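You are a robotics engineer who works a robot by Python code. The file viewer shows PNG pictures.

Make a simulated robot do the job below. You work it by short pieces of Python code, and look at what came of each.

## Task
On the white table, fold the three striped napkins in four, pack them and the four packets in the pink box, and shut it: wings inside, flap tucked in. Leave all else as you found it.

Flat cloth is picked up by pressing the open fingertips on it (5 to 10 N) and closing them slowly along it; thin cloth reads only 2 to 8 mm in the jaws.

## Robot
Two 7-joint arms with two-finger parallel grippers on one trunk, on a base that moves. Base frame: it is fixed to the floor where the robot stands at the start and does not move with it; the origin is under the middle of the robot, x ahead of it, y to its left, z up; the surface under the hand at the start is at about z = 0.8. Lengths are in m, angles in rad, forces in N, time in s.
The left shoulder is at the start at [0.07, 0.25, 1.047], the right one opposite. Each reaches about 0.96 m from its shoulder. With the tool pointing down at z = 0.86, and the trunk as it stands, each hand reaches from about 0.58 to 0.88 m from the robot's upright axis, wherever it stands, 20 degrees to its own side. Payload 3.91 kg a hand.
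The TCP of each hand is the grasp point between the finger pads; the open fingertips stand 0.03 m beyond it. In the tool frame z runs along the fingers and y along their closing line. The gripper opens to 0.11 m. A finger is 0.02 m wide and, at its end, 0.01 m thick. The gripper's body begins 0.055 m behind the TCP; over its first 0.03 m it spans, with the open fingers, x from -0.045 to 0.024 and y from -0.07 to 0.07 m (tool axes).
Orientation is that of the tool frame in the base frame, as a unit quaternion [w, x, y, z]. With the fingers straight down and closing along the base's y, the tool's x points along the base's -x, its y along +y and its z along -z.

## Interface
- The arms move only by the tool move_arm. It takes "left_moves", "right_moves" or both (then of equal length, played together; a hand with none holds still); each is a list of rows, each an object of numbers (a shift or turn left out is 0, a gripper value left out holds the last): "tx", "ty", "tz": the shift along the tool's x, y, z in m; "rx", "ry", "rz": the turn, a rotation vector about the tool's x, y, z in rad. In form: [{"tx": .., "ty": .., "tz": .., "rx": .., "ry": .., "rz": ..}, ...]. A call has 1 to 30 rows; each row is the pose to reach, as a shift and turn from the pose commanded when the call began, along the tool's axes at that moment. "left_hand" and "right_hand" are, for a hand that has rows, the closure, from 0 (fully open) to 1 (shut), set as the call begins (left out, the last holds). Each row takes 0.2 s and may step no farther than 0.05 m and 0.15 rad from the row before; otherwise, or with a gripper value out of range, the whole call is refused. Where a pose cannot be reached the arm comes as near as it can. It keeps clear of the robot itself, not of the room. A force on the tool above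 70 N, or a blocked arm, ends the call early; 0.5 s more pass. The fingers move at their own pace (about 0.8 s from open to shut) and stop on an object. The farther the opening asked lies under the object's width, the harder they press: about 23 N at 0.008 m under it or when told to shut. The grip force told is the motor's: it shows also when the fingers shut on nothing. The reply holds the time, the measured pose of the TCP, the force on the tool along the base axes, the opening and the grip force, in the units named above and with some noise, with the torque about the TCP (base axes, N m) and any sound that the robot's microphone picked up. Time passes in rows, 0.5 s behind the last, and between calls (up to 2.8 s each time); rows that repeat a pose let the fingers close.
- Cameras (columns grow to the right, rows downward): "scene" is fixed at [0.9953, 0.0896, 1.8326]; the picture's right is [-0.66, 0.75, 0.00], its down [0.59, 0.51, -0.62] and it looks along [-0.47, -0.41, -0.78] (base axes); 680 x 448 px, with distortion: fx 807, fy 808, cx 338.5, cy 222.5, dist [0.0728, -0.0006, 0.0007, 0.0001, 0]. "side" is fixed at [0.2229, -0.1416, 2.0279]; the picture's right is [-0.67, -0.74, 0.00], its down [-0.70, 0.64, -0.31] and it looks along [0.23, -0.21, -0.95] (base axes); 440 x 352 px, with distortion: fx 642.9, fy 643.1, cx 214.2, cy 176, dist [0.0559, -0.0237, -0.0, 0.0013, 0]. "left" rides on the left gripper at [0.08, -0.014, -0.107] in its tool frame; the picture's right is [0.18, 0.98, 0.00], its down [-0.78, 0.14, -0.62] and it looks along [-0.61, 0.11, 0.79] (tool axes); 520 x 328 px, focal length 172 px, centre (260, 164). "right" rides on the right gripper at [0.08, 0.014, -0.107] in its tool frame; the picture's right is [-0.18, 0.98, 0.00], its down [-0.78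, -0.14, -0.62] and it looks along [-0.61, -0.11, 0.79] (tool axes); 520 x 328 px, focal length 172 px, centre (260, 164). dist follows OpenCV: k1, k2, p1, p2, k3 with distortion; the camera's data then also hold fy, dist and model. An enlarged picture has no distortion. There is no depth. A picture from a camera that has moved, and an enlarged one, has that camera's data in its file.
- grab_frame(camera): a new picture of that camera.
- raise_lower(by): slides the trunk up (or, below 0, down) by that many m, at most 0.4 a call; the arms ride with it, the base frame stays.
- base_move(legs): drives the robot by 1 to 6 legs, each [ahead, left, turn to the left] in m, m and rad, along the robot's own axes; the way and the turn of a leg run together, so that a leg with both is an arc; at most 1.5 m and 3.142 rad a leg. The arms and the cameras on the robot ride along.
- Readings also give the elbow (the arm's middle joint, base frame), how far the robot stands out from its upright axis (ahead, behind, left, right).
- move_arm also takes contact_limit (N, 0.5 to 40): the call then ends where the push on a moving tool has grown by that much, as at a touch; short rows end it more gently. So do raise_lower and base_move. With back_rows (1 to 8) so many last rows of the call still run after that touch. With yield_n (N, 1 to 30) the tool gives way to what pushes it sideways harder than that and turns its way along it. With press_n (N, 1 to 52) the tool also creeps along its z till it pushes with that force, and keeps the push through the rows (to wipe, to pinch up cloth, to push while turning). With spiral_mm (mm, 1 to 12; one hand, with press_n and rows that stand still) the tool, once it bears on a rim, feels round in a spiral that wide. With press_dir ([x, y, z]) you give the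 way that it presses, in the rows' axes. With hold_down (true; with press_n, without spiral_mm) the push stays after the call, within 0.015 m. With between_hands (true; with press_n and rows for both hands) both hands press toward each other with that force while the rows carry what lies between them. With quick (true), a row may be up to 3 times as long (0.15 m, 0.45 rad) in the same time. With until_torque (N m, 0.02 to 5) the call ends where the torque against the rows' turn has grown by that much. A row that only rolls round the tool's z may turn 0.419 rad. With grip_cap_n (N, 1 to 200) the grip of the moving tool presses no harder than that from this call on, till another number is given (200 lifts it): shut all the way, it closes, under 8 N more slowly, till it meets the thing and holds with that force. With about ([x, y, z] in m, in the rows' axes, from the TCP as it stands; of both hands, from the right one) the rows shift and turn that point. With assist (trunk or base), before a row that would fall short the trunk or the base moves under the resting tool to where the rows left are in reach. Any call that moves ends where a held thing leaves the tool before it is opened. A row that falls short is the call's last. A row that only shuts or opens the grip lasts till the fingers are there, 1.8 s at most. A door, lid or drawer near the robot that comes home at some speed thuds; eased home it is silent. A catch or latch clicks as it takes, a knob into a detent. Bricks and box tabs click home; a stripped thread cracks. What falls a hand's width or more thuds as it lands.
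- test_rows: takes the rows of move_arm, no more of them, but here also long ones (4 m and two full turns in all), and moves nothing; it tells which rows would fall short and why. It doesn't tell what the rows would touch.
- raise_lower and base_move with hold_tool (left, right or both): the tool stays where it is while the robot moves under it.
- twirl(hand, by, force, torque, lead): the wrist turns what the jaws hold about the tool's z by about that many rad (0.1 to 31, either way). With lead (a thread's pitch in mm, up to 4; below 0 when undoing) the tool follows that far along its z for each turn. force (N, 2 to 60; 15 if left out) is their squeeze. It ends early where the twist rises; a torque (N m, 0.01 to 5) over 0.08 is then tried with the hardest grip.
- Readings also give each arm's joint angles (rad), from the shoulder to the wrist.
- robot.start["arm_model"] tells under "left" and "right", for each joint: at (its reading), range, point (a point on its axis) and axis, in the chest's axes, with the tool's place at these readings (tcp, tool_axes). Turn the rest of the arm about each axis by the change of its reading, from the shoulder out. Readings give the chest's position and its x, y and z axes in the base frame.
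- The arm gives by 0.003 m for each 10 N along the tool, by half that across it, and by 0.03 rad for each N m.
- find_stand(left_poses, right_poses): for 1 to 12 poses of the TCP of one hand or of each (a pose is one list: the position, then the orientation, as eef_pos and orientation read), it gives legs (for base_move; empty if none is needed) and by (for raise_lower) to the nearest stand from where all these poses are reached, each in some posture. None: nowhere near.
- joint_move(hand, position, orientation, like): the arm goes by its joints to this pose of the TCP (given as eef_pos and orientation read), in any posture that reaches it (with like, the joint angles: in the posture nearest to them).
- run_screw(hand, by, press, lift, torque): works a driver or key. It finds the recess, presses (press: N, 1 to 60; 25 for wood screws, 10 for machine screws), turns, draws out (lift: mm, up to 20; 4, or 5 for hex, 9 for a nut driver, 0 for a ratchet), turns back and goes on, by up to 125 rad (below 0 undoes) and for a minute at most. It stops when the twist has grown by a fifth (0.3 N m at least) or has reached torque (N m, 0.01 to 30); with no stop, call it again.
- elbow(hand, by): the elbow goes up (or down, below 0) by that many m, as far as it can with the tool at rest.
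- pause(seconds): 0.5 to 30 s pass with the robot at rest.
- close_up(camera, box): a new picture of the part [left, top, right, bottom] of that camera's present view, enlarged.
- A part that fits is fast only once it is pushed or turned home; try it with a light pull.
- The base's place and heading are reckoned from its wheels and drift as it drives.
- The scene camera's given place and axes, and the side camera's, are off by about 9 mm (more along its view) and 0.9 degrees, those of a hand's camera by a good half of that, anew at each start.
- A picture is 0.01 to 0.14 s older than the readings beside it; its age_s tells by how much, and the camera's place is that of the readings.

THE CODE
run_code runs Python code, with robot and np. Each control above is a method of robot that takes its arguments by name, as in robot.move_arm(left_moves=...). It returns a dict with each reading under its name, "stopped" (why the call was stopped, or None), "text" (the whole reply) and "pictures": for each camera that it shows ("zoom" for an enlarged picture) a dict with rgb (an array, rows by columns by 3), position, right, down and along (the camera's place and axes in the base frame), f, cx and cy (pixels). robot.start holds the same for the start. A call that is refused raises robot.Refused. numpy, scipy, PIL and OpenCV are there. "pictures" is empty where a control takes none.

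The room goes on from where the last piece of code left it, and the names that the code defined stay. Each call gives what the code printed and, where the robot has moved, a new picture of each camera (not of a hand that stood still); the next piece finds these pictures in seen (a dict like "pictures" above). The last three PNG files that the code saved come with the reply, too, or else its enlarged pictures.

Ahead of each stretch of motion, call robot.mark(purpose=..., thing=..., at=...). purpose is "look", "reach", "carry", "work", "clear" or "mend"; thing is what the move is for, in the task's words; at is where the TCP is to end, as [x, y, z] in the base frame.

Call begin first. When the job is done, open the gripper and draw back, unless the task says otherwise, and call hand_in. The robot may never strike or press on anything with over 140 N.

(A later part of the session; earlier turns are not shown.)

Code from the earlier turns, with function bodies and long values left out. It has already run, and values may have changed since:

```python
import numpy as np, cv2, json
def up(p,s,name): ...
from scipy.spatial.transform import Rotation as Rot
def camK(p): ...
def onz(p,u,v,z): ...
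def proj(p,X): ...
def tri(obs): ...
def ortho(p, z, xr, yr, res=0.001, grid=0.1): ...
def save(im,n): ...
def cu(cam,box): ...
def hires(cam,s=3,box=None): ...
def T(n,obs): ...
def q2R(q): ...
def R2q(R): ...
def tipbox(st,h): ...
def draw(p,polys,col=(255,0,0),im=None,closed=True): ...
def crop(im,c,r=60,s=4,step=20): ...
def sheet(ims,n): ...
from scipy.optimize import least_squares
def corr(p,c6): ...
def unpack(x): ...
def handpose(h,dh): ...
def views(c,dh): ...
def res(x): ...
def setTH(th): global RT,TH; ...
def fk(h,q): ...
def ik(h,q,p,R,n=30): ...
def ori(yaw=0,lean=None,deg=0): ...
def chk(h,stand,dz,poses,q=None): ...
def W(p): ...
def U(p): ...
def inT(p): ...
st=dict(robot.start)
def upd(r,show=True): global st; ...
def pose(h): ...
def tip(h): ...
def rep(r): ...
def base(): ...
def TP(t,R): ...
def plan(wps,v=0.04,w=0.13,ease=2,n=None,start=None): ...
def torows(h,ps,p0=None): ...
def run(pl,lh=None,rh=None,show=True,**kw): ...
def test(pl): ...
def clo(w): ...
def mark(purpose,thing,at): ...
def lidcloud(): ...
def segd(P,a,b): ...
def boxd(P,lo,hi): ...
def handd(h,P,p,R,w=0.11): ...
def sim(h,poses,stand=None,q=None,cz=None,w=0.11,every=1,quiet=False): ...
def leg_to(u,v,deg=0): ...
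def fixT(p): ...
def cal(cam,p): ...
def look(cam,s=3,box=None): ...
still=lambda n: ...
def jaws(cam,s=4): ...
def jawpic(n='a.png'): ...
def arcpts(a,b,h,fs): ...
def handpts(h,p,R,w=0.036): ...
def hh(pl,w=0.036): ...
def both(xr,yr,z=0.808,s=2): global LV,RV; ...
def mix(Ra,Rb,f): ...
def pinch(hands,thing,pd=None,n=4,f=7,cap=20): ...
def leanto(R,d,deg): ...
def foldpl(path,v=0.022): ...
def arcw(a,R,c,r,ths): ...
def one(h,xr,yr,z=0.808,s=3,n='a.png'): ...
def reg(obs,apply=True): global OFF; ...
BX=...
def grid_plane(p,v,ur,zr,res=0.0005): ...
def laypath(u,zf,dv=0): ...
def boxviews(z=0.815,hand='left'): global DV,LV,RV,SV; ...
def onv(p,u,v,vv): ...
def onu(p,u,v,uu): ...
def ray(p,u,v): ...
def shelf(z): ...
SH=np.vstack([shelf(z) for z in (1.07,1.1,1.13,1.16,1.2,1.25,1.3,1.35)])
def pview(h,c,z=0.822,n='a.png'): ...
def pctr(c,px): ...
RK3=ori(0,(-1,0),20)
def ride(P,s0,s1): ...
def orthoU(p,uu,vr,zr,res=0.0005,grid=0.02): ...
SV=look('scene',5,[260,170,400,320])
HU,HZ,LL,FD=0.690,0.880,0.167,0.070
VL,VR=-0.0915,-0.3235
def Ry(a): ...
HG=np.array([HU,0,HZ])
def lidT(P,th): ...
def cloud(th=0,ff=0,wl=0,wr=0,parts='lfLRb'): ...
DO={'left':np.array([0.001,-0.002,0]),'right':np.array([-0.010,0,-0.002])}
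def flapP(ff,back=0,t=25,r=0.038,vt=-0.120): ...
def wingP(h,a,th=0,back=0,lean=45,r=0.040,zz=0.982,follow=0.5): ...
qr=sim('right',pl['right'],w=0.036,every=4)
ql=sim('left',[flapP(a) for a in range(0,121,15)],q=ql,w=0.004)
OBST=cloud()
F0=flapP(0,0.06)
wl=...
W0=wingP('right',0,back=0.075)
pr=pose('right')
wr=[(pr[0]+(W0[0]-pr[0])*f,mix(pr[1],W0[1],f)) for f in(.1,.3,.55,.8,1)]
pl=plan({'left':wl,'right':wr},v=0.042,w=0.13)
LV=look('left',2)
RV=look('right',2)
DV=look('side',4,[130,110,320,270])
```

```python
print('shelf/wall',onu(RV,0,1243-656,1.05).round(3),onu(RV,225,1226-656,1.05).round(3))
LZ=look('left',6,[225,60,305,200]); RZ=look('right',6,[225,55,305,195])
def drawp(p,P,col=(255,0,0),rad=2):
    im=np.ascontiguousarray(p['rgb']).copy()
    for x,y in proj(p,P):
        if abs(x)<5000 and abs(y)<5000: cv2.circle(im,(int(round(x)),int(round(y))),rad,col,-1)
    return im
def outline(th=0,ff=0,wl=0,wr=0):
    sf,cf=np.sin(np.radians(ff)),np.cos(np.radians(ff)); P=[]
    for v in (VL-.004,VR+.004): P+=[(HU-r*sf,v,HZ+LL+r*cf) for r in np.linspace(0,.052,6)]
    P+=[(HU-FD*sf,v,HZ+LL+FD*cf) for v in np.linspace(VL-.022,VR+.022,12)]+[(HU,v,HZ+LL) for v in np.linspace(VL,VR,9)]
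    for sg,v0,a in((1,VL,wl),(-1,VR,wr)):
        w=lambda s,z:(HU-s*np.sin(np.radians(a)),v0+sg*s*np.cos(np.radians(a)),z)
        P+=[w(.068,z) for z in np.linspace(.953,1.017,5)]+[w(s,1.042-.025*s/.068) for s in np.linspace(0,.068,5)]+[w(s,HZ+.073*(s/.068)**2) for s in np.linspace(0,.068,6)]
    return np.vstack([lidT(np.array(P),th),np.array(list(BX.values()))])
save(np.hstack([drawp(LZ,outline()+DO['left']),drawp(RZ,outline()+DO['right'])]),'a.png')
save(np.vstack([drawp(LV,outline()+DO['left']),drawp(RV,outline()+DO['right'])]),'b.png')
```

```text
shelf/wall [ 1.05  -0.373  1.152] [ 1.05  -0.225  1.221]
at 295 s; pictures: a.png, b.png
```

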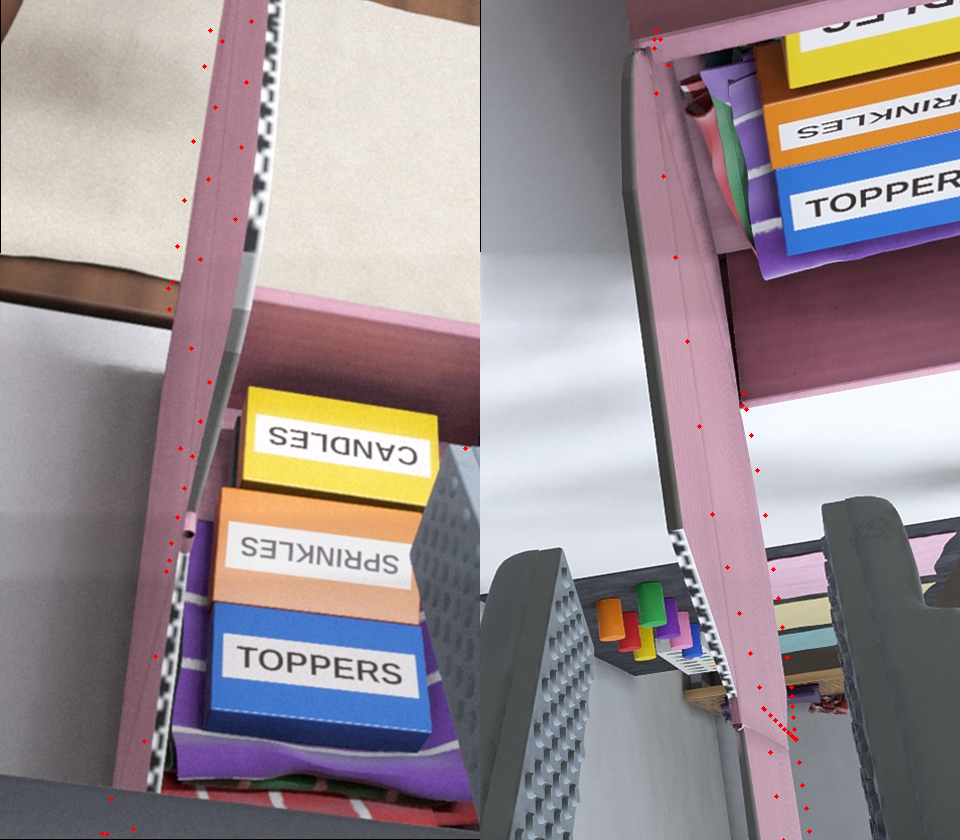

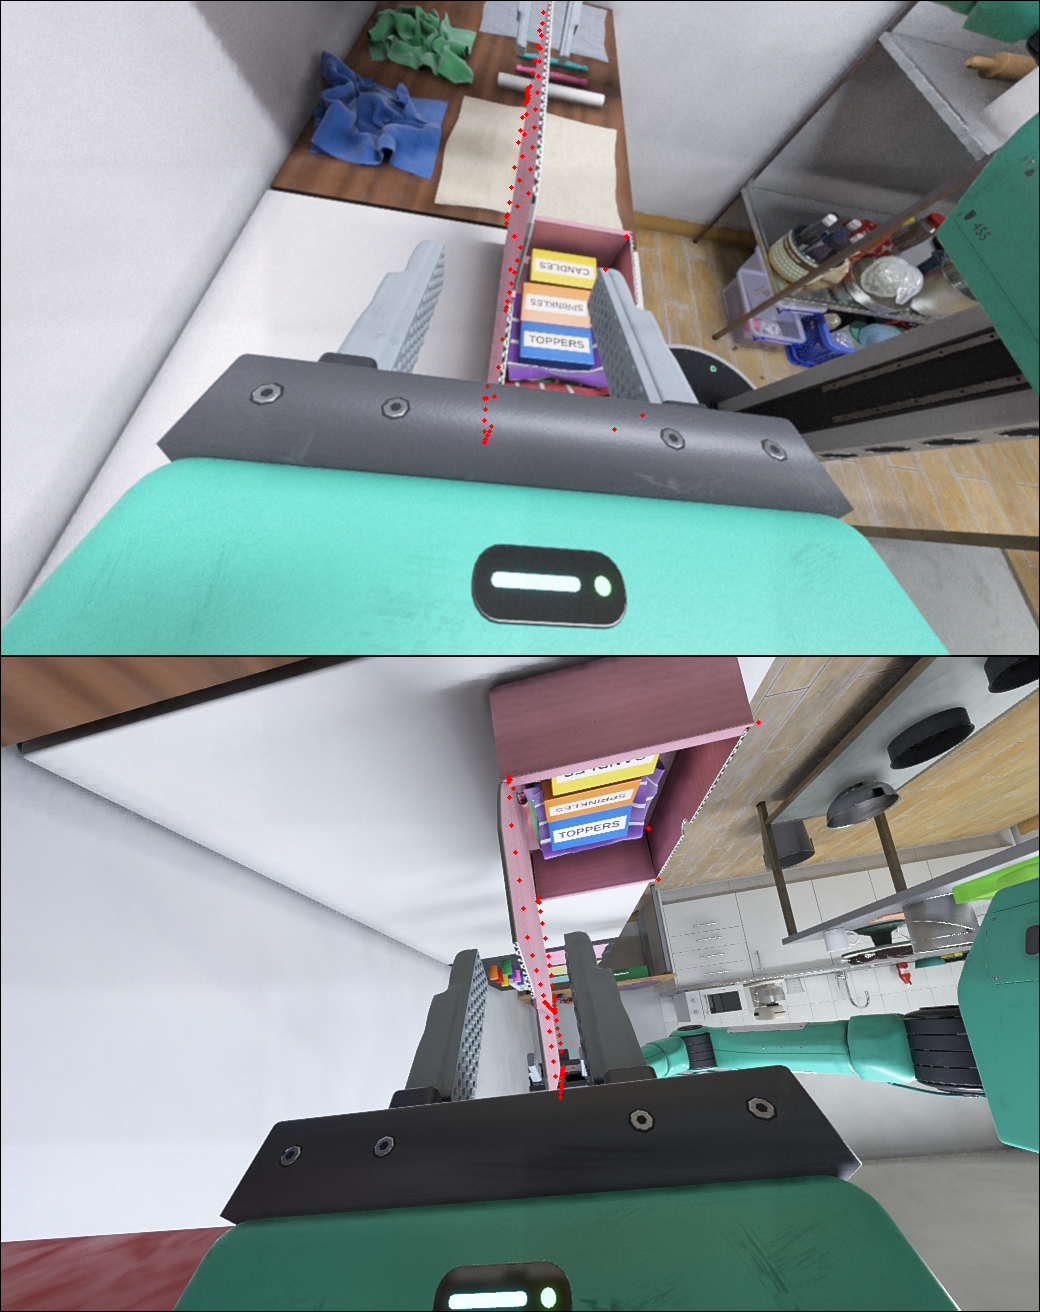

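```python
DO={'left':np.array([-0.001,-0.002,0]),'right':np.array([-0.005,0,0.0005])}
run(plan({'left':[flapP(0,0.03),flapP(0)]},v=0.025),lh=clo(0.022),show=False)
mark('work','flap of the pink box',flapP(108)[0])
r=upd(robot.move_arm(left_moves=still(3),left_hand=float(clo(0.003)),grip_cap_n=200)); T0=np.array(st['left_wrist_torque']); print(T0)
pl=plan({'left':[flapP(a) for a in range(10,51,10)]},v=0.03,w=0.12,ease=1)
r=run(pl); print(st['left_wrist_torque'],st['text'][-300:] if 'text' in st else '')
LV=look('left',2);RV=look('right',2)
save(np.vstack([drawp(LV,outline(ff=50)+DO['left']),drawp(RV,outline(ff=50)+DO['right'])]),'b.png')
DV=look('side',4,[100,50,325,270]); save(drawp(DV,outline(ff=50)),'a.png')
```

```text
t=297.6 stopped: None [] {'left_mean force': [1.61, 0.95, -0.99], 'right_mean force': [-0.54, 0.06, -0.04], "left joints allow a turn about the tool's z of": [5.236, -1.222]}
  L tip [ 0.6888 -0.1214  1.0852] z [ 0.   -0.9  -0.43] F [ 1.2  1.4 -1. ] w 0.0032 g 0.7 elb [0.39 0.31 1.16] q [ 1.5   0.8  -1.45  1.53  2.48 -0.96  2.  ]
  R tip [ 0.68   -0.4167  1.0327] z [ 0.    0.71 -0.71] F [-0.5 -0.1 -0.2] w 0.0364 g 0.1 elb [ 0.36 -0.76  1.13] q [ 1.37  0.89 -1.23  1.53  2.08 -1.29 -0.99]
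[-0.2   0.16 -0.18]
t=299.9 stopped: None [] {"left joints allow a turn about the tool's z of": [4.538, -2.094]}
  L tip [ 0.6587 -0.1232  1.0745] z [ 0.33 -0.91 -0.27] F [0.1 0.1 5.9] w 0.0048 g 5.2 elb [0.34 0.35 1.11] q [ 1.29  0.97 -1.31  1.88  2.19 -0.48  1.42]
  R tip [ 0.679  -0.4172  1.0326] z [ 0.    0.71 -0.71] F [-0.5  0.   0. ] w 0.0364 g 0.0 elb [ 0.37 -0.76  1.13] q [ 1.37  0.88 -1.23  1.53  2.08 -1.3  -0.99]
[-0.19, 0.2, -0.32] bout the tool's z of: [4.538, -2.094]
trunk travel left (down, up): [-0.61, 0.33]
robot x, y, heading: [-0.0376, -0.2113, -0.381]
stands out: [0.71, 0.29, 0.65, 0.63]
chest position: [-0.0349, -0.2168, 1.1742]
chest axes: [[0.9306, -0.3659, -0.0031], [0.3659, 0.9306, 0.0006], [0.0027, -0.0017, 1.0]]
at 300 s; pictures: scene, left, side, b.png, a.png
```

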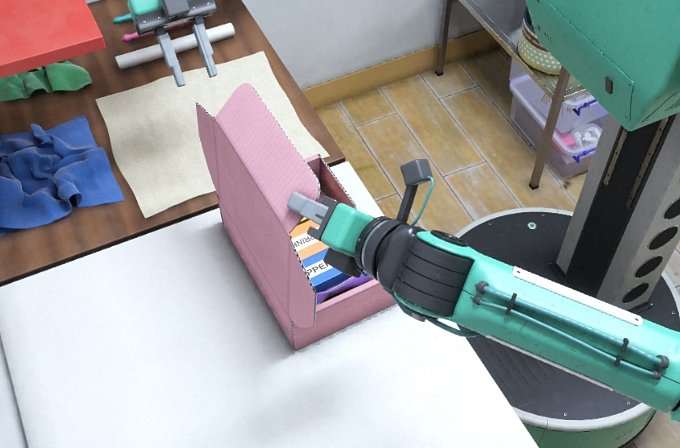

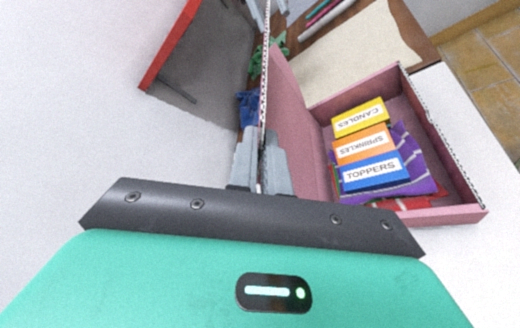

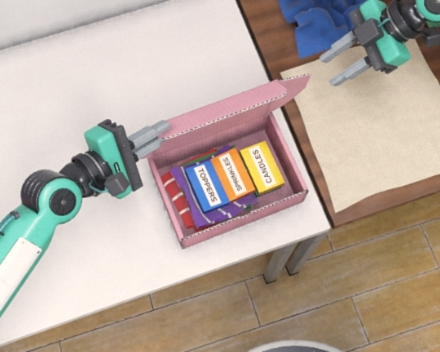

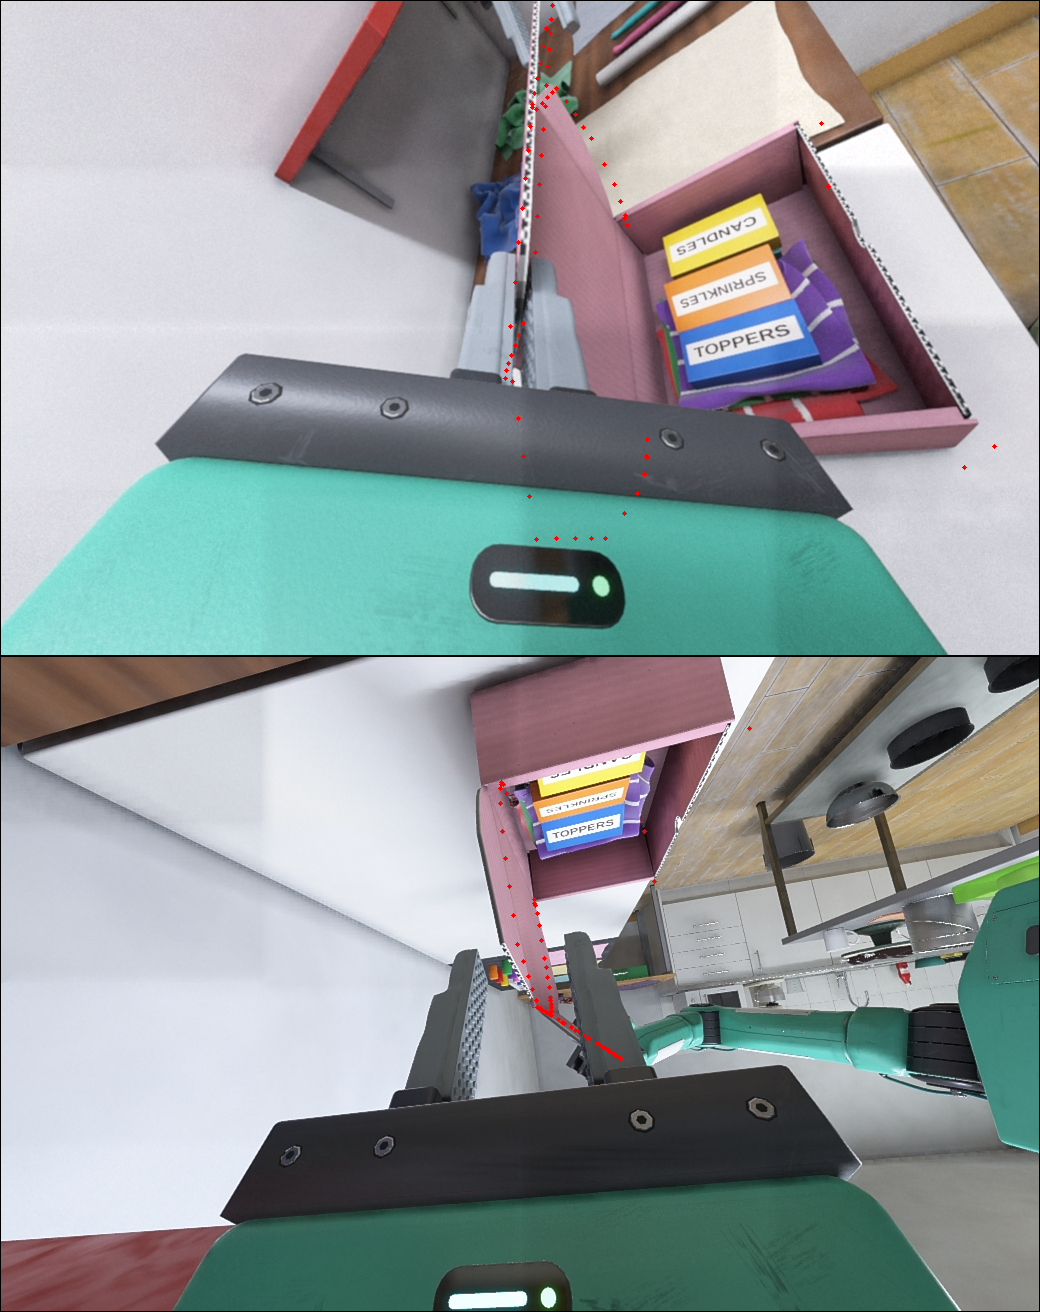

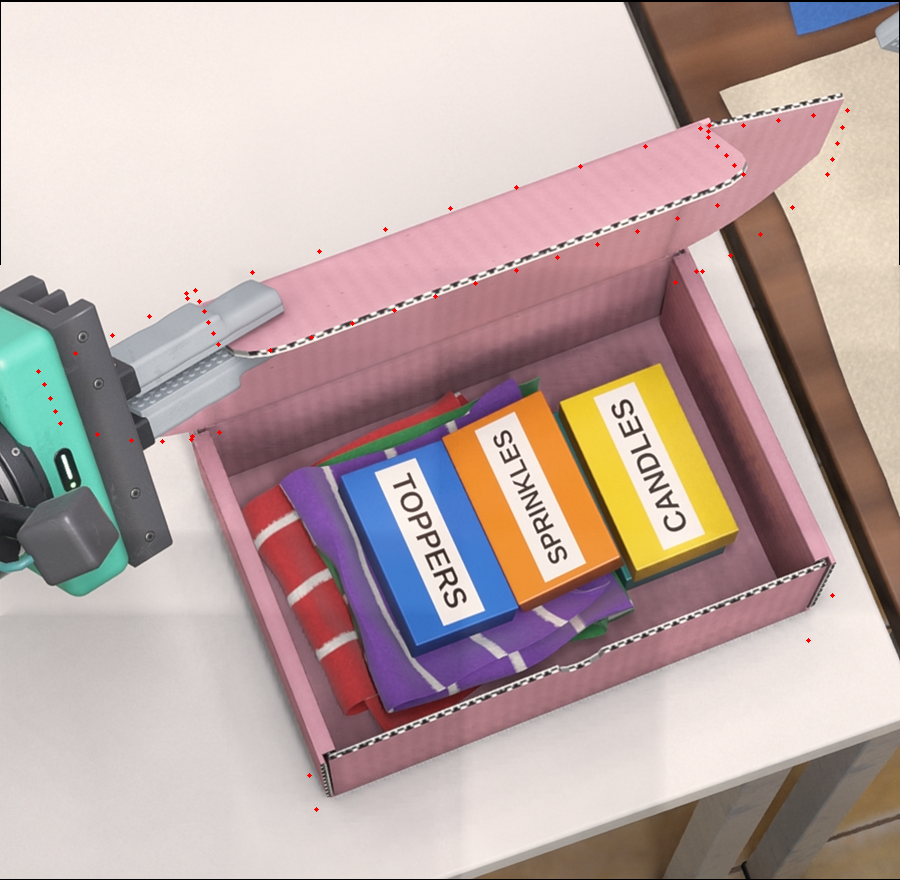

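```python
def up_(P,d): return (P[0]+np.array(d),P[1])
pl=plan({'left':[up_(flapP(a),(0,0,0.002)) for a in (60,70,80,90,100,108)]},v=0.03,w=0.12,ease=1)
r=run(pl); print(st['left_wrist_torque'])
LV=look('left',2);RV=look('right',2)
save(np.vstack([drawp(LV,outline(ff=105)+DO['left']),drawp(RV,outline(ff=105)+DO['right'])]),'b.png')
DV=look('side',4,[100,50,325,270]); save(drawp(DV,outline(ff=105)),'a.png')
```

```text
t=302.3 stopped: None [] {"left joints allow a turn about the tool's z of": [3.316, -3.316]}
  L tip [ 0.6527 -0.1222  1.0396] z [ 0.4  -0.91  0.14] F [-0.1 -0.4 10. ] w 0.0048 g 5.5 elb [0.27 0.29 0.92] q [ 0.54  0.73 -0.61  1.87  2.25 -0.48  0.04]
  R tip [ 0.6789 -0.4171  1.0327] z [ 0.    0.71 -0.71] F [-0.6 -0.  -0.2] w 0.0364 g 0.0 elb [ 0.36 -0.76  1.13] q [ 1.37  0.88 -1.23  1.53  2.08 -1.29 -0.99]
[-0.49, -0.18, -0.34]
at 302 s; pictures: scene, left, side, b.png, a.png
```

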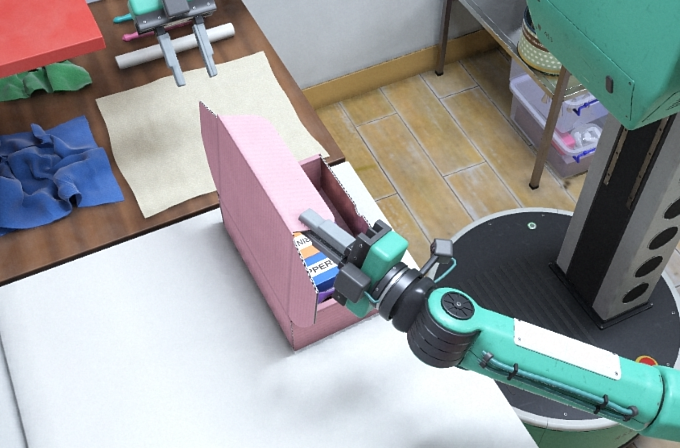

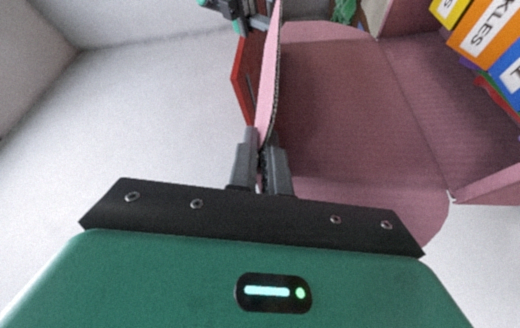

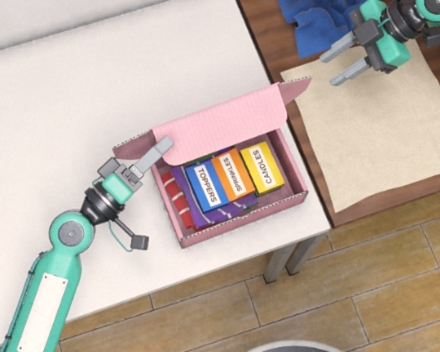

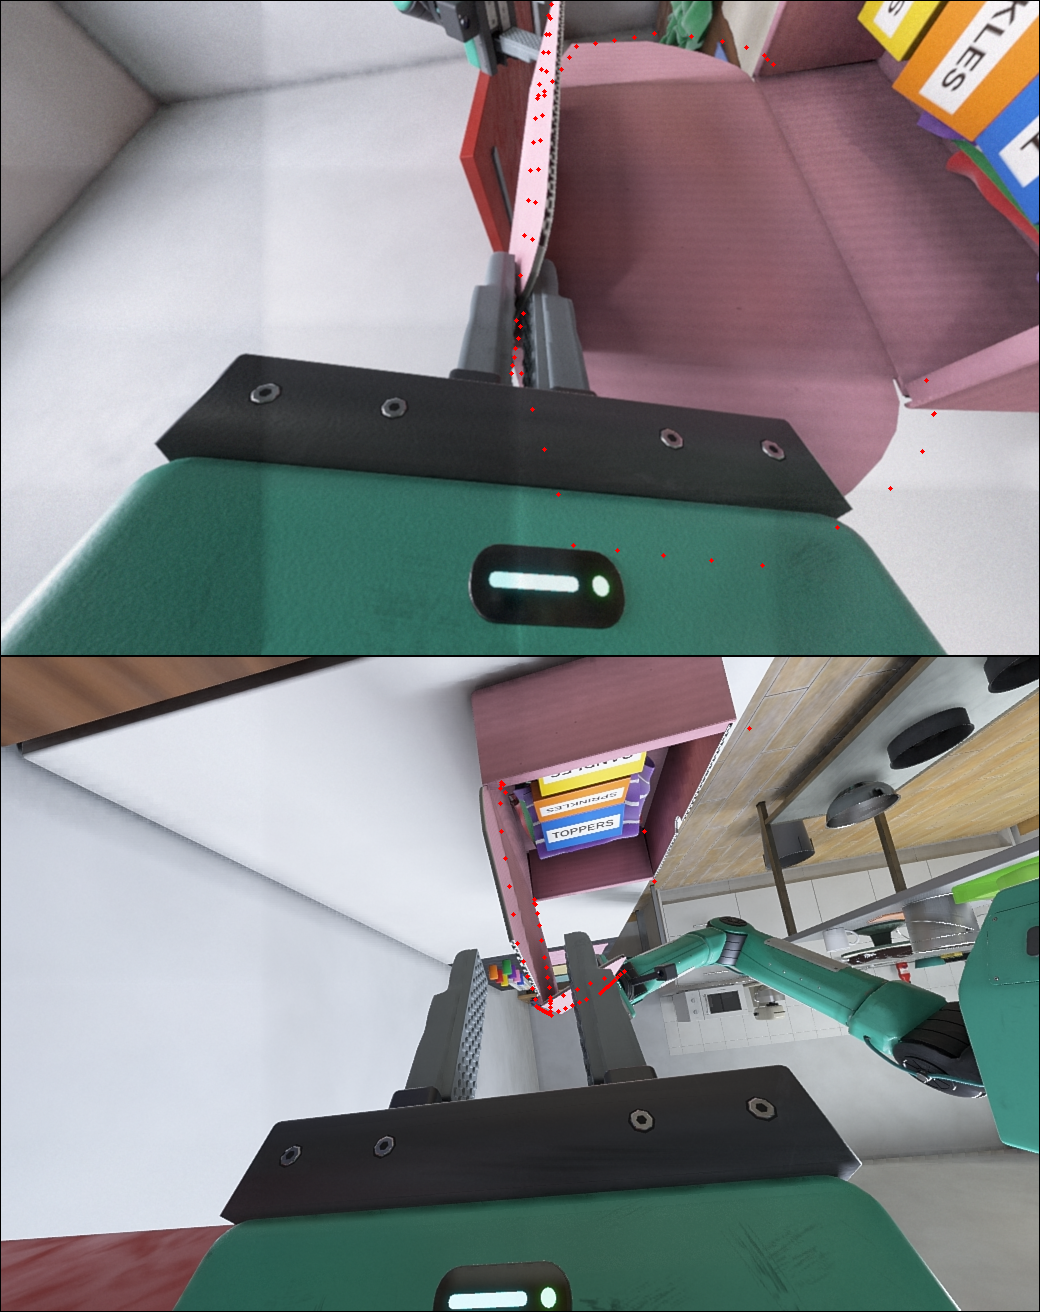

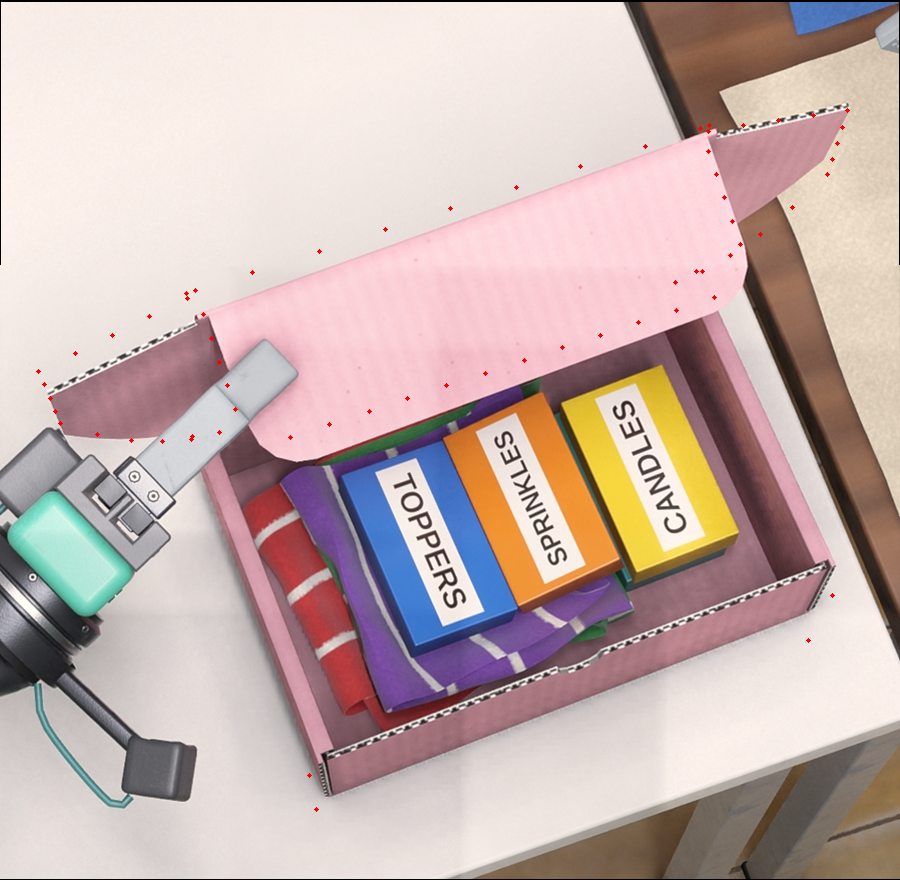

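```python
mark('clear','flap of the pink box',flapP(108,0.06)[0])
r=upd(robot.move_arm(left_moves=still(2),left_hand=float(clo(0.05))))
LV=look('left',2);RV=look('right',4,[200,0,400,210])
save(np.hstack([LV['rgb'],RV['rgb'][184:]]),'b.png')
DV=look('side',4,[100,50,325,270]); SV=look('scene',3,[180,70,450,364]); save(np.hstack([DV['rgb'],SV['rgb'][:880]]),'a.png')
```

```text
t=304.6 stopped: None [] {'left_mean force': [1.99, 0.79, 0.12], 'right_mean force': [-0.58, -0.07, 0.16], "left joints allow a turn about the tool's z of": [3.316, -3.316]}
  L tip [ 0.6518 -0.1218  1.0431] z [ 0.4  -0.9   0.14] F [ 1.9  1.5 -0.2] w 0.0496 g 0.9 elb [0.27 0.29 0.92] q [ 0.53  0.73 -0.6   1.88  2.24 -0.48  0.04]
  R tip [ 0.6793 -0.4168  1.0328] z [ 0.    0.71 -0.71] F [-0.5 -0.2  0.3] w 0.0364 g 0.2 elb [ 0.36 -0.76  1.13] q [ 1.37  0.89 -1.23  1.53  2.08 -1.29 -0.99]
at 305 s; pictures: scene, left, side, b.png, a.png
```

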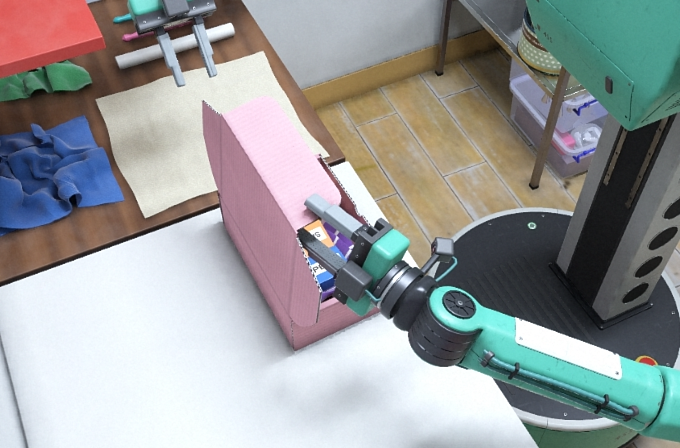

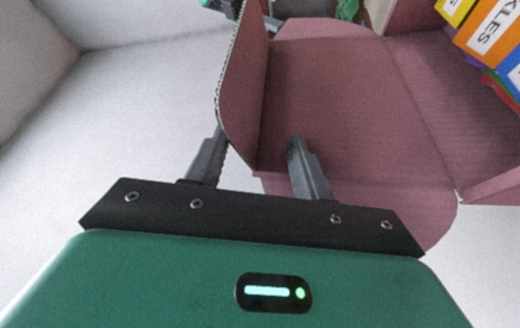

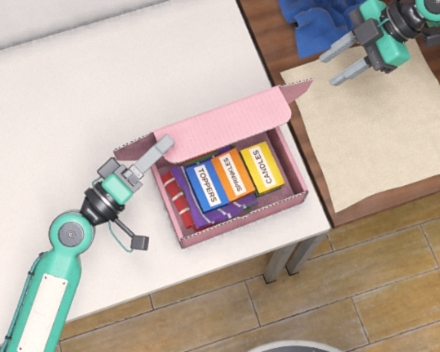

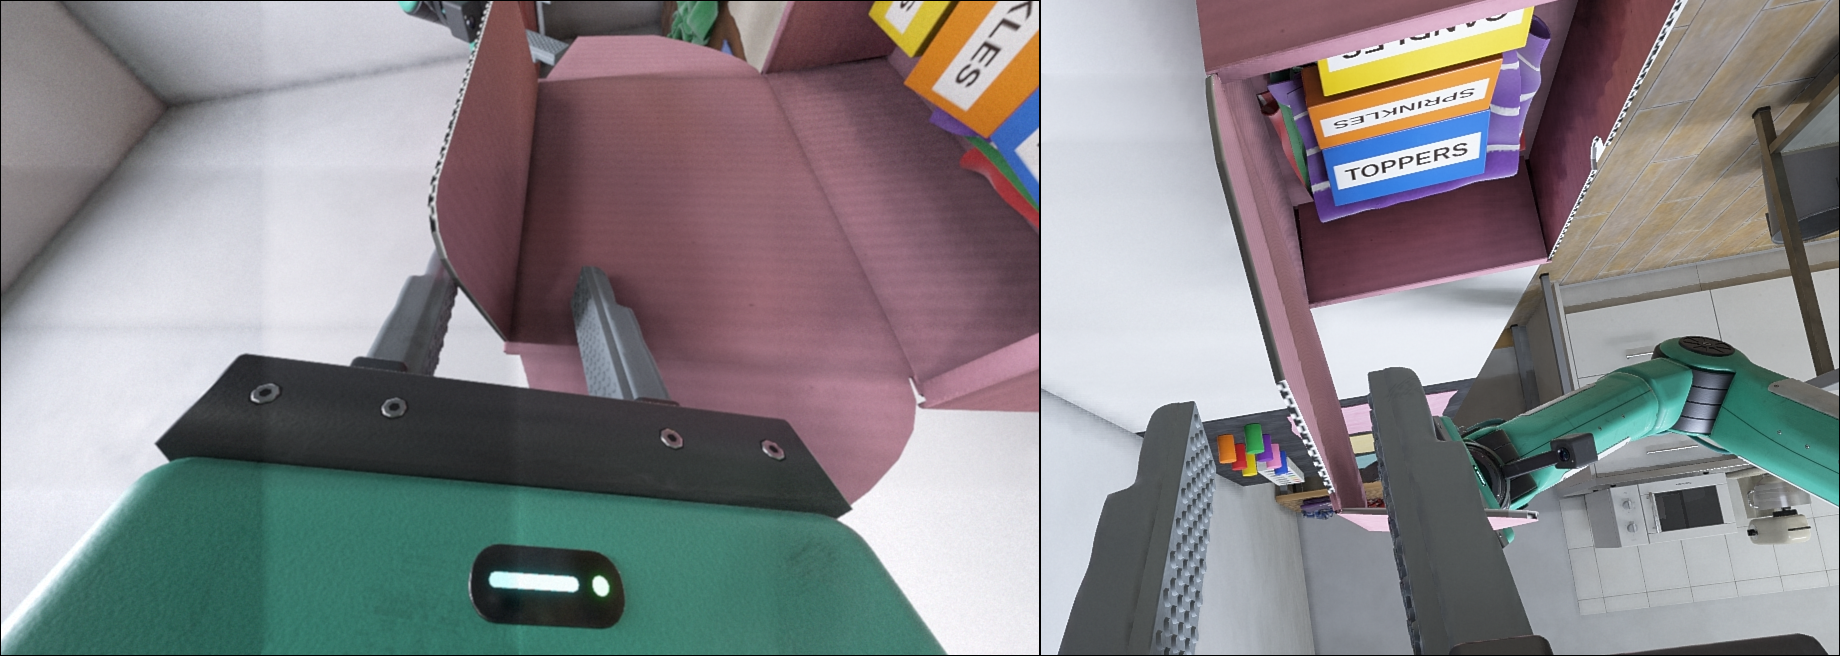

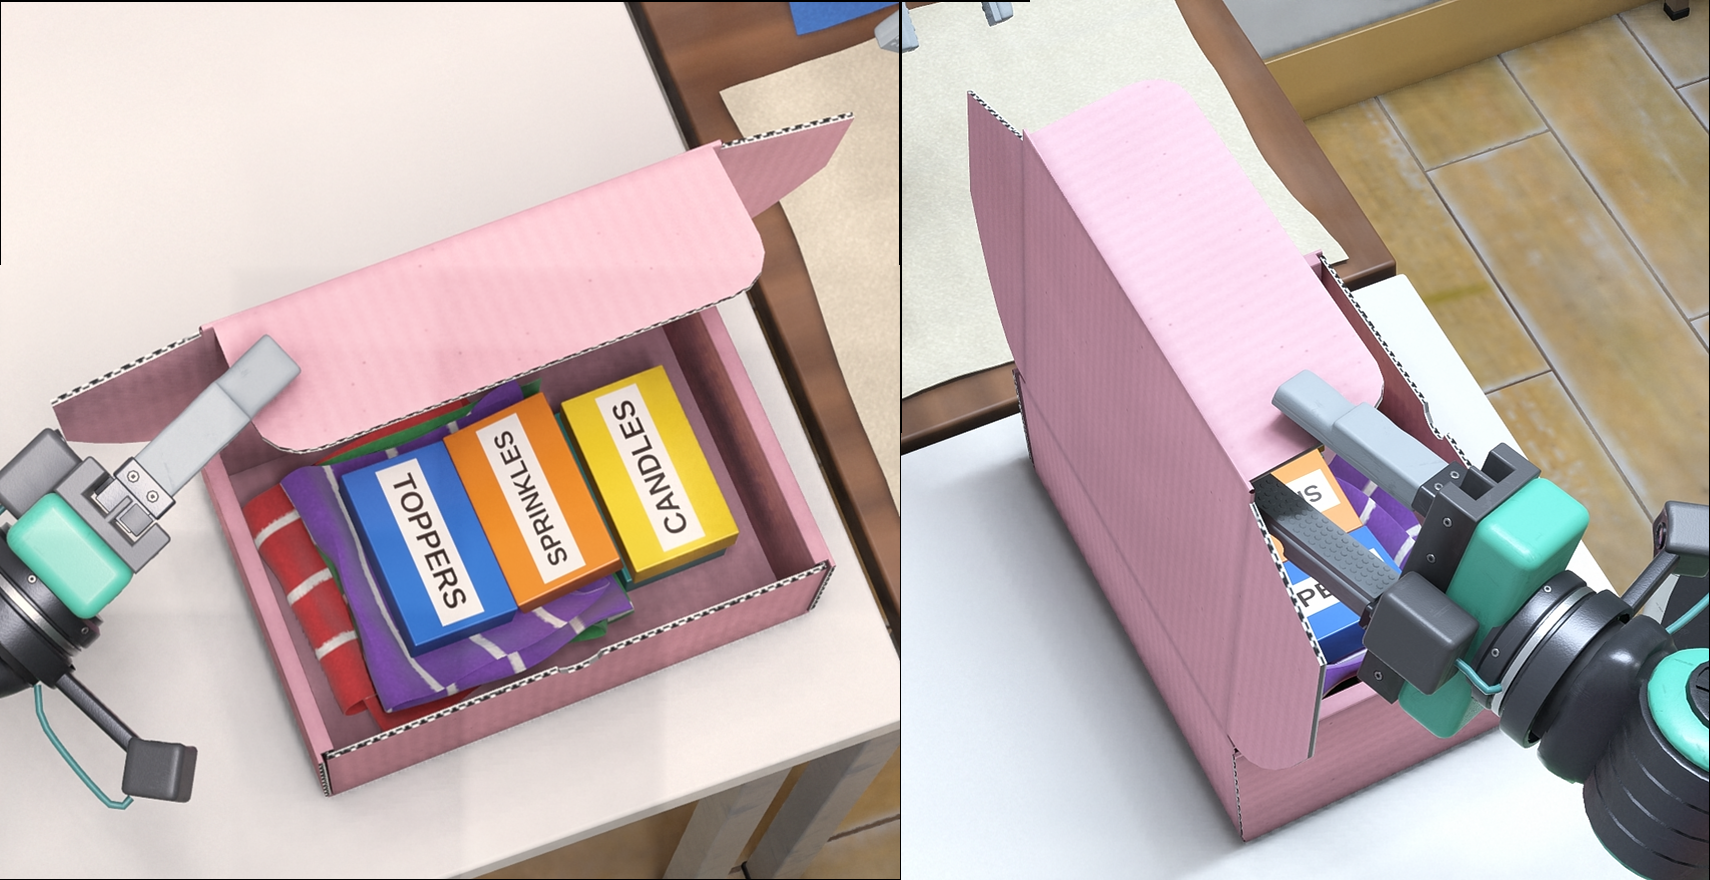

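```python
p0,R0_=pose('left'); t0=tip('left')
W0=wingP('left',0,back=0.08)
wl=[TP(t0-0.03*R0_[:,2]+[0,0,0.01],R0_),TP(t0-0.065*R0_[:,2]+[0,0,0.018],mix(R0_,W0[1],.05)),TP((0.635,-0.005,1.05),mix(R0_,W0[1],.5)),W0]
pl=plan({'left':wl},v=0.03,w=0.13)
OBST=cloud(4,65,parts='lLRb'); ql=sim('left',pl['left'],w=0.05,every=2); test(pl)
mark('reach','left wing of the pink box',wingP('left',0)[0])
r=run(pl)
LV=look('left',2);RV=look('right',2); save(np.vstack([LV['rgb'],RV['rgb']]),'b.png')
DV=look('side',4,[100,50,325,270]); SV=look('scene',3,[180,70,450,364]); save(np.hstack([DV['rgb'],SV['rgb'][:880]]),'a.png')
```

```text
l [ 0.648 -0.113  1.045] err 0.000 arm 0.115 hand 0.012 [ 0.51  0.75 -0.58  1.89  2.26 -0.48  0.04] elb [0.27 0.3  0.92]
l [ 0.628 -0.07   1.051] err 0.000 arm 0.158 hand 0.030 [ 0.43  0.83 -0.47  1.92  2.32 -0.59 -0.03] elb [0.24 0.32 0.93]
l [ 0.625 -0.038  1.053] err 0.000 arm 0.182 hand 0.027 [ 0.48  0.87 -0.42  1.84  2.33 -0.83 -0.17] elb [0.25 0.33 0.95]
l [ 0.628 -0.016  1.052] err 0.000 arm 0.198 hand 0.027 [ 0.58  0.88 -0.44  1.75  2.29 -1.04 -0.3 ] elb [0.27 0.34 0.97]
l [ 0.634 -0.005  1.05 ] err 0.000 arm 0.206 hand 0.031 [ 0.69  0.87 -0.48  1.67  2.21 -1.22 -0.43] elb [0.29 0.33 0.98]
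l [ 0.643 -0.004  1.047] err 0.000 arm 0.206 hand 0.030 [ 0.8   0.85 -0.54  1.62  2.11 -1.35 -0.56] elb [0.32 0.33 1.  ]
l [ 0.658 -0.001  1.044] err 0.000 arm 0.206 hand 0.033 [ 0.92  0.81 -0.6   1.56  1.99 -1.46 -0.7 ] elb [0.34 0.31 1.02]
l [0.678 0.001 1.04 ] err 0.000 arm 0.206 hand 0.034 [ 1.02  0.77 -0.66  1.5   1.87 -1.55 -0.85] elb [0.37 0.3  1.03]
l [0.689 0.003 1.039] err 0.000 arm 0.206 hand 0.034 [ 1.07  0.75 -0.69  1.48  1.8  -1.59 -0.93] elb [0.38 0.3  1.04]
17 rows; every row is in reach
t=308.3 stopped: None [] {"left joints allow a turn about the tool's z of": [1.92, -4.014]}
  L tip [0.6916 0.0038 1.0299] z [-0.02 -0.7  -0.71] F [ 0.9  1.  -0.8] w 0.0496 g 0.0 elb [0.38 0.29 1.04] q [ 1.08  0.74 -0.71  1.45  1.81 -1.6  -0.94]
  R tip [ 0.6794 -0.4167  1.0327] z [ 0.    0.71 -0.71] F [-0.7  0.2  0.3] w 0.0364 g 0.1 elb [ 0.36 -0.76  1.13] q [ 1.37  0.89 -1.23  1.53  2.08 -1.29 -0.99]
at 308 s; pictures: scene, left, side, b.png, a.png
```

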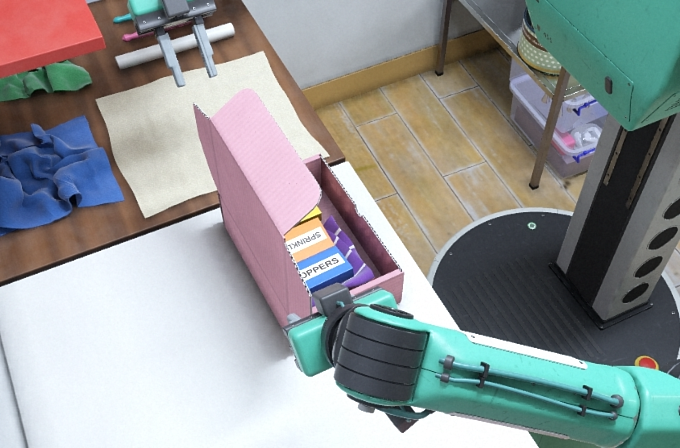

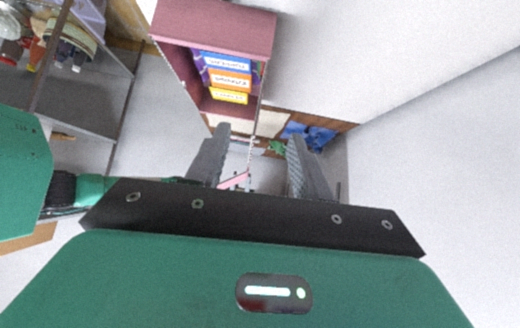

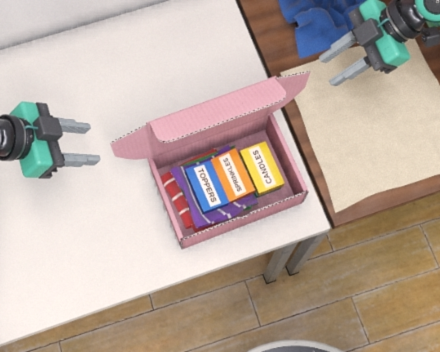

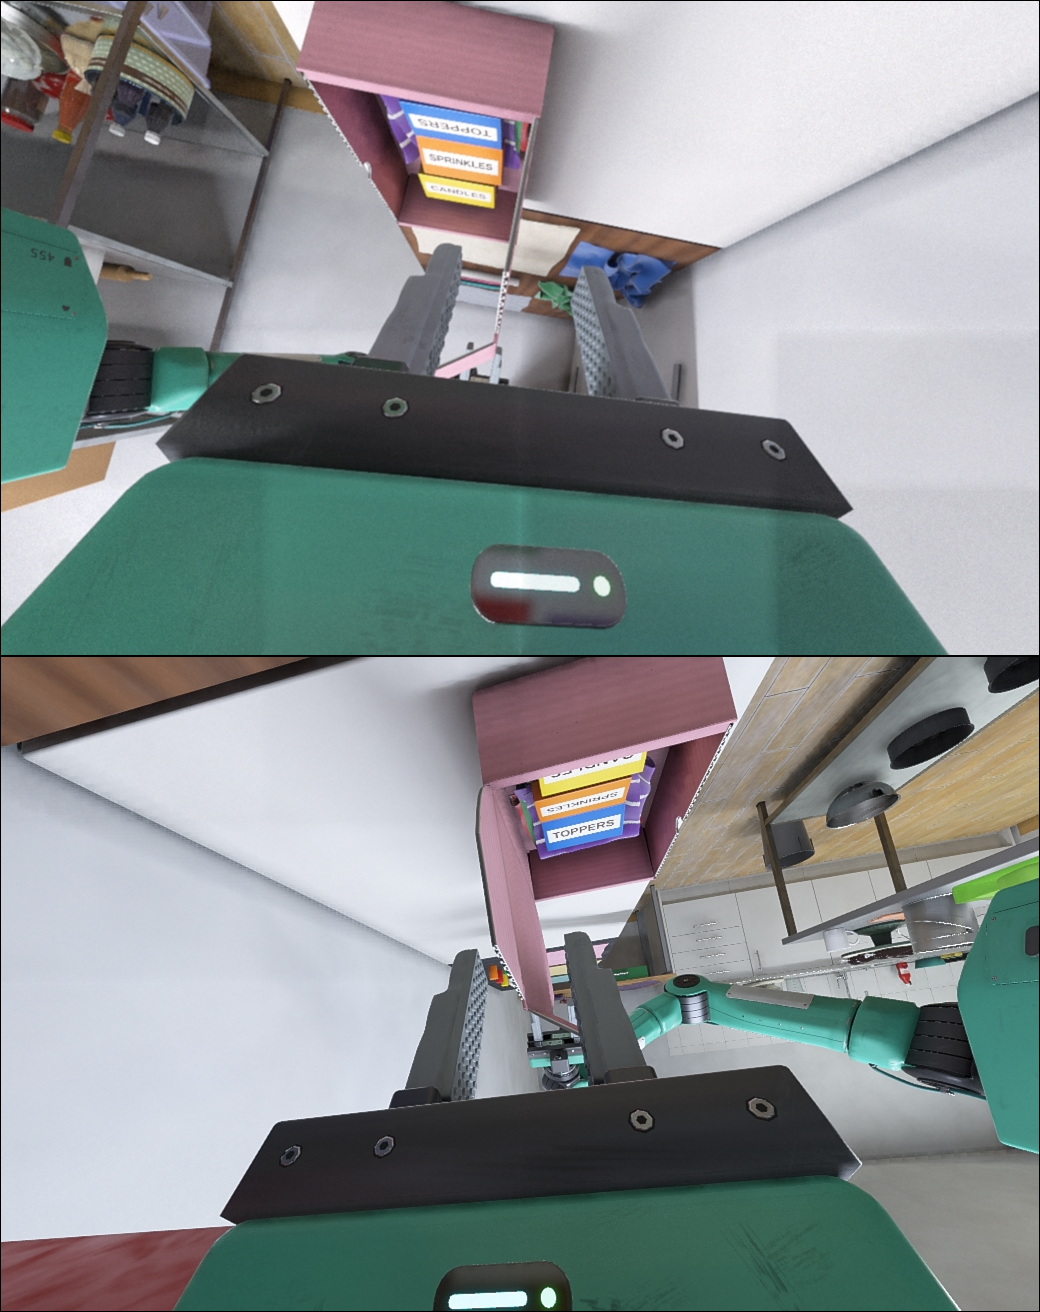

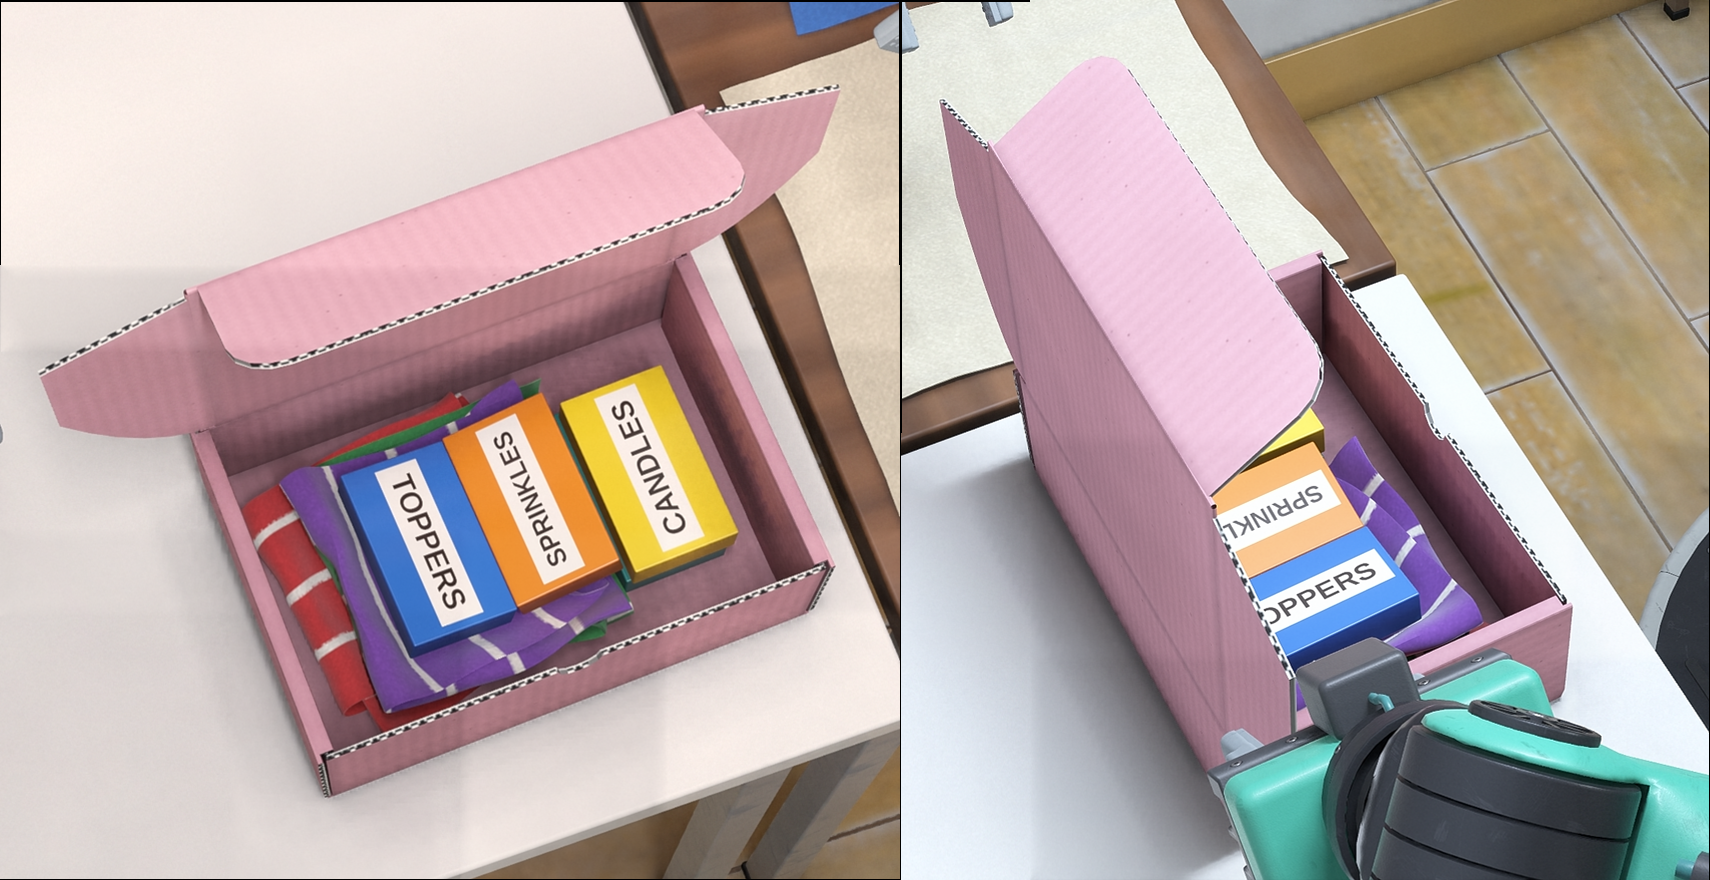

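```python
BC=np.array([0.605,-0.207,0]); BP=np.zeros(3)    # box pose: du,dv,yaw(deg)
def bR(bp=None): bp=BP if bp is None else bp; return Rot.from_euler('z',bp[2],degrees=True).as_matrix()
def bT(P,bp=None): bp=BP if bp is None else bp; return (np.asarray(P,float)-BC)@bR(bp).T+BC+[bp[0],bp[1],0]
def key(n,th,ff,wl,wr):
    if n in BX: return np.array(BX[n])
    s=lambda a:np.sin(np.radians(a));c=lambda a:np.cos(np.radians(a))
    K={'lidL':(HU,VL,HZ+LL),'lidR':(HU,VR,HZ+LL),
       'wLt':(HU-.068*s(wl),VL+.068*c(wl),1.017),'wLb':(HU-.068*s(wl),VL+.068*c(wl),.953),'wRt':(HU-.068*s(wr),VR-.068*c(wr),1.017),'wRb':(HU-.068*s(wr),VR-.068*c(wr),.953),
       'fL':(HU-FD*s(ff),VL-.022,HZ+LL+FD*c(ff)),'fR':(HU-FD*s(ff),VR+.022,HZ+LL+FD*c(ff))}
    return lidT(K[n],th)
ANG=np.array([0,56,0,0.])
def fit(obs,apply=True,show=True):
    global BP,ANG
    x0=np.r_[BP,ANG]
    def f(x):
        e=[]
        for p,n,u,v in obs:
            t,r=ray(p,u,v); d=bT(key(n,*x[3:]),x[:3])-t; e+=list((d-r*(d@r))*1000)
        return np.r_[e,(x-x0)*[20,20,.02,.002,.002,.002,.002]]
    s=least_squares(f,x0,x_scale=[.001,.001,1,1,1,1,1]); 
    if show: print('box',s.x[:3].round(4),'lid,flap,wl,wr',s.x[3:].round(1),'res mm',np.linalg.norm(s.fun[:-7].reshape(-1,3),axis=1).round(1))
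    if apply: BP,ANG=s.x[:3],s.x[3:]
    return s.x
o=[(DV,'FLt',321,764),(DV,'FLb',329,796),(DV,'FRt',833,566),(DV,'FRb',811,612),(DV,'BLt',193,434),(DV,'BRt',690,255),(DV,'lidL',186,293),(DV,'lidR',702,108),(DV,'wLt',40,374),(DV,'wRt',838,88),(DV,'wLb',59,425),(DV,'wRb',819,149),(DV,'fL',272,364),(DV,'fR',725,202),
   (SV,'wRt',943-900,101),(SV,'lidR',993-900,146),(SV,'lidL',1214-900,508),(SV,'wLt',1293-900,678),(SV,'FLt',1572-900,606),(SV,'FRt',1320-900,252),(SV,'fR',1128-900,68),(SV,'fL',1320-900,352)]
fit(o)
def offs(p,pts):
    def f(x): return np.concatenate([proj(p,bT(key(n,*ANG))+x)[0]-(u,v) for n,u,v in pts])
    s=least_squares(f,np.zeros(3),x_scale=.001); print('offset',s.x.round(4),'res',s.fun.round(1)); return s.x
oL=offs(LV,[('FLt',298,68),('BLt',541,116),('wLt',507,271),('lidL',498,336),('FRt',398,224)])
oR=offs(RV,[('FRt',736,719-656),('BRt',483,786-656),('wRt',496,946-656),('lidR',526,1008-656),('FLt',654,877-656)])
g=robot.grab_frame(camera='left'); print({k:g[k] for k in g if 'eef' in k}); print(st['left_eef_pos'])
save(np.vstack([drawp(LV,bT(outline(*ANG))+oL),drawp(RV,bT(outline(*ANG))+oR)]),'b.png')
```

```text
box [ 0.0076 -0.0032  2.0655] lid,flap,wl,wr [ 1.3 55.4 -0.3 -0.3] res mm [0.4 1.8 0.8 0.8 1.8 2.9 0.5 0.5 0.3 0.2 1.  1.3 3.2 2.7 0.4 1.3 0.4 0.2 0.9 2.1 2.2 1. ]
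offset [ 0.002  -0.0044  0.0015] res [ 0.9 -0.1 -1.4  0.4  2.1 -1.7 -1.9  2.3 -1.2 -0.7]
offset [-0.0047 -0.0024  0.0003] res [ 0.9  1.1  1.3 -1.2 -0.9 -0.4 -0.8 -0.4 -0.2  1.8]
{}
[0.6649, -0.232, 1.0512]
at 308 s; pictures: b.png
```

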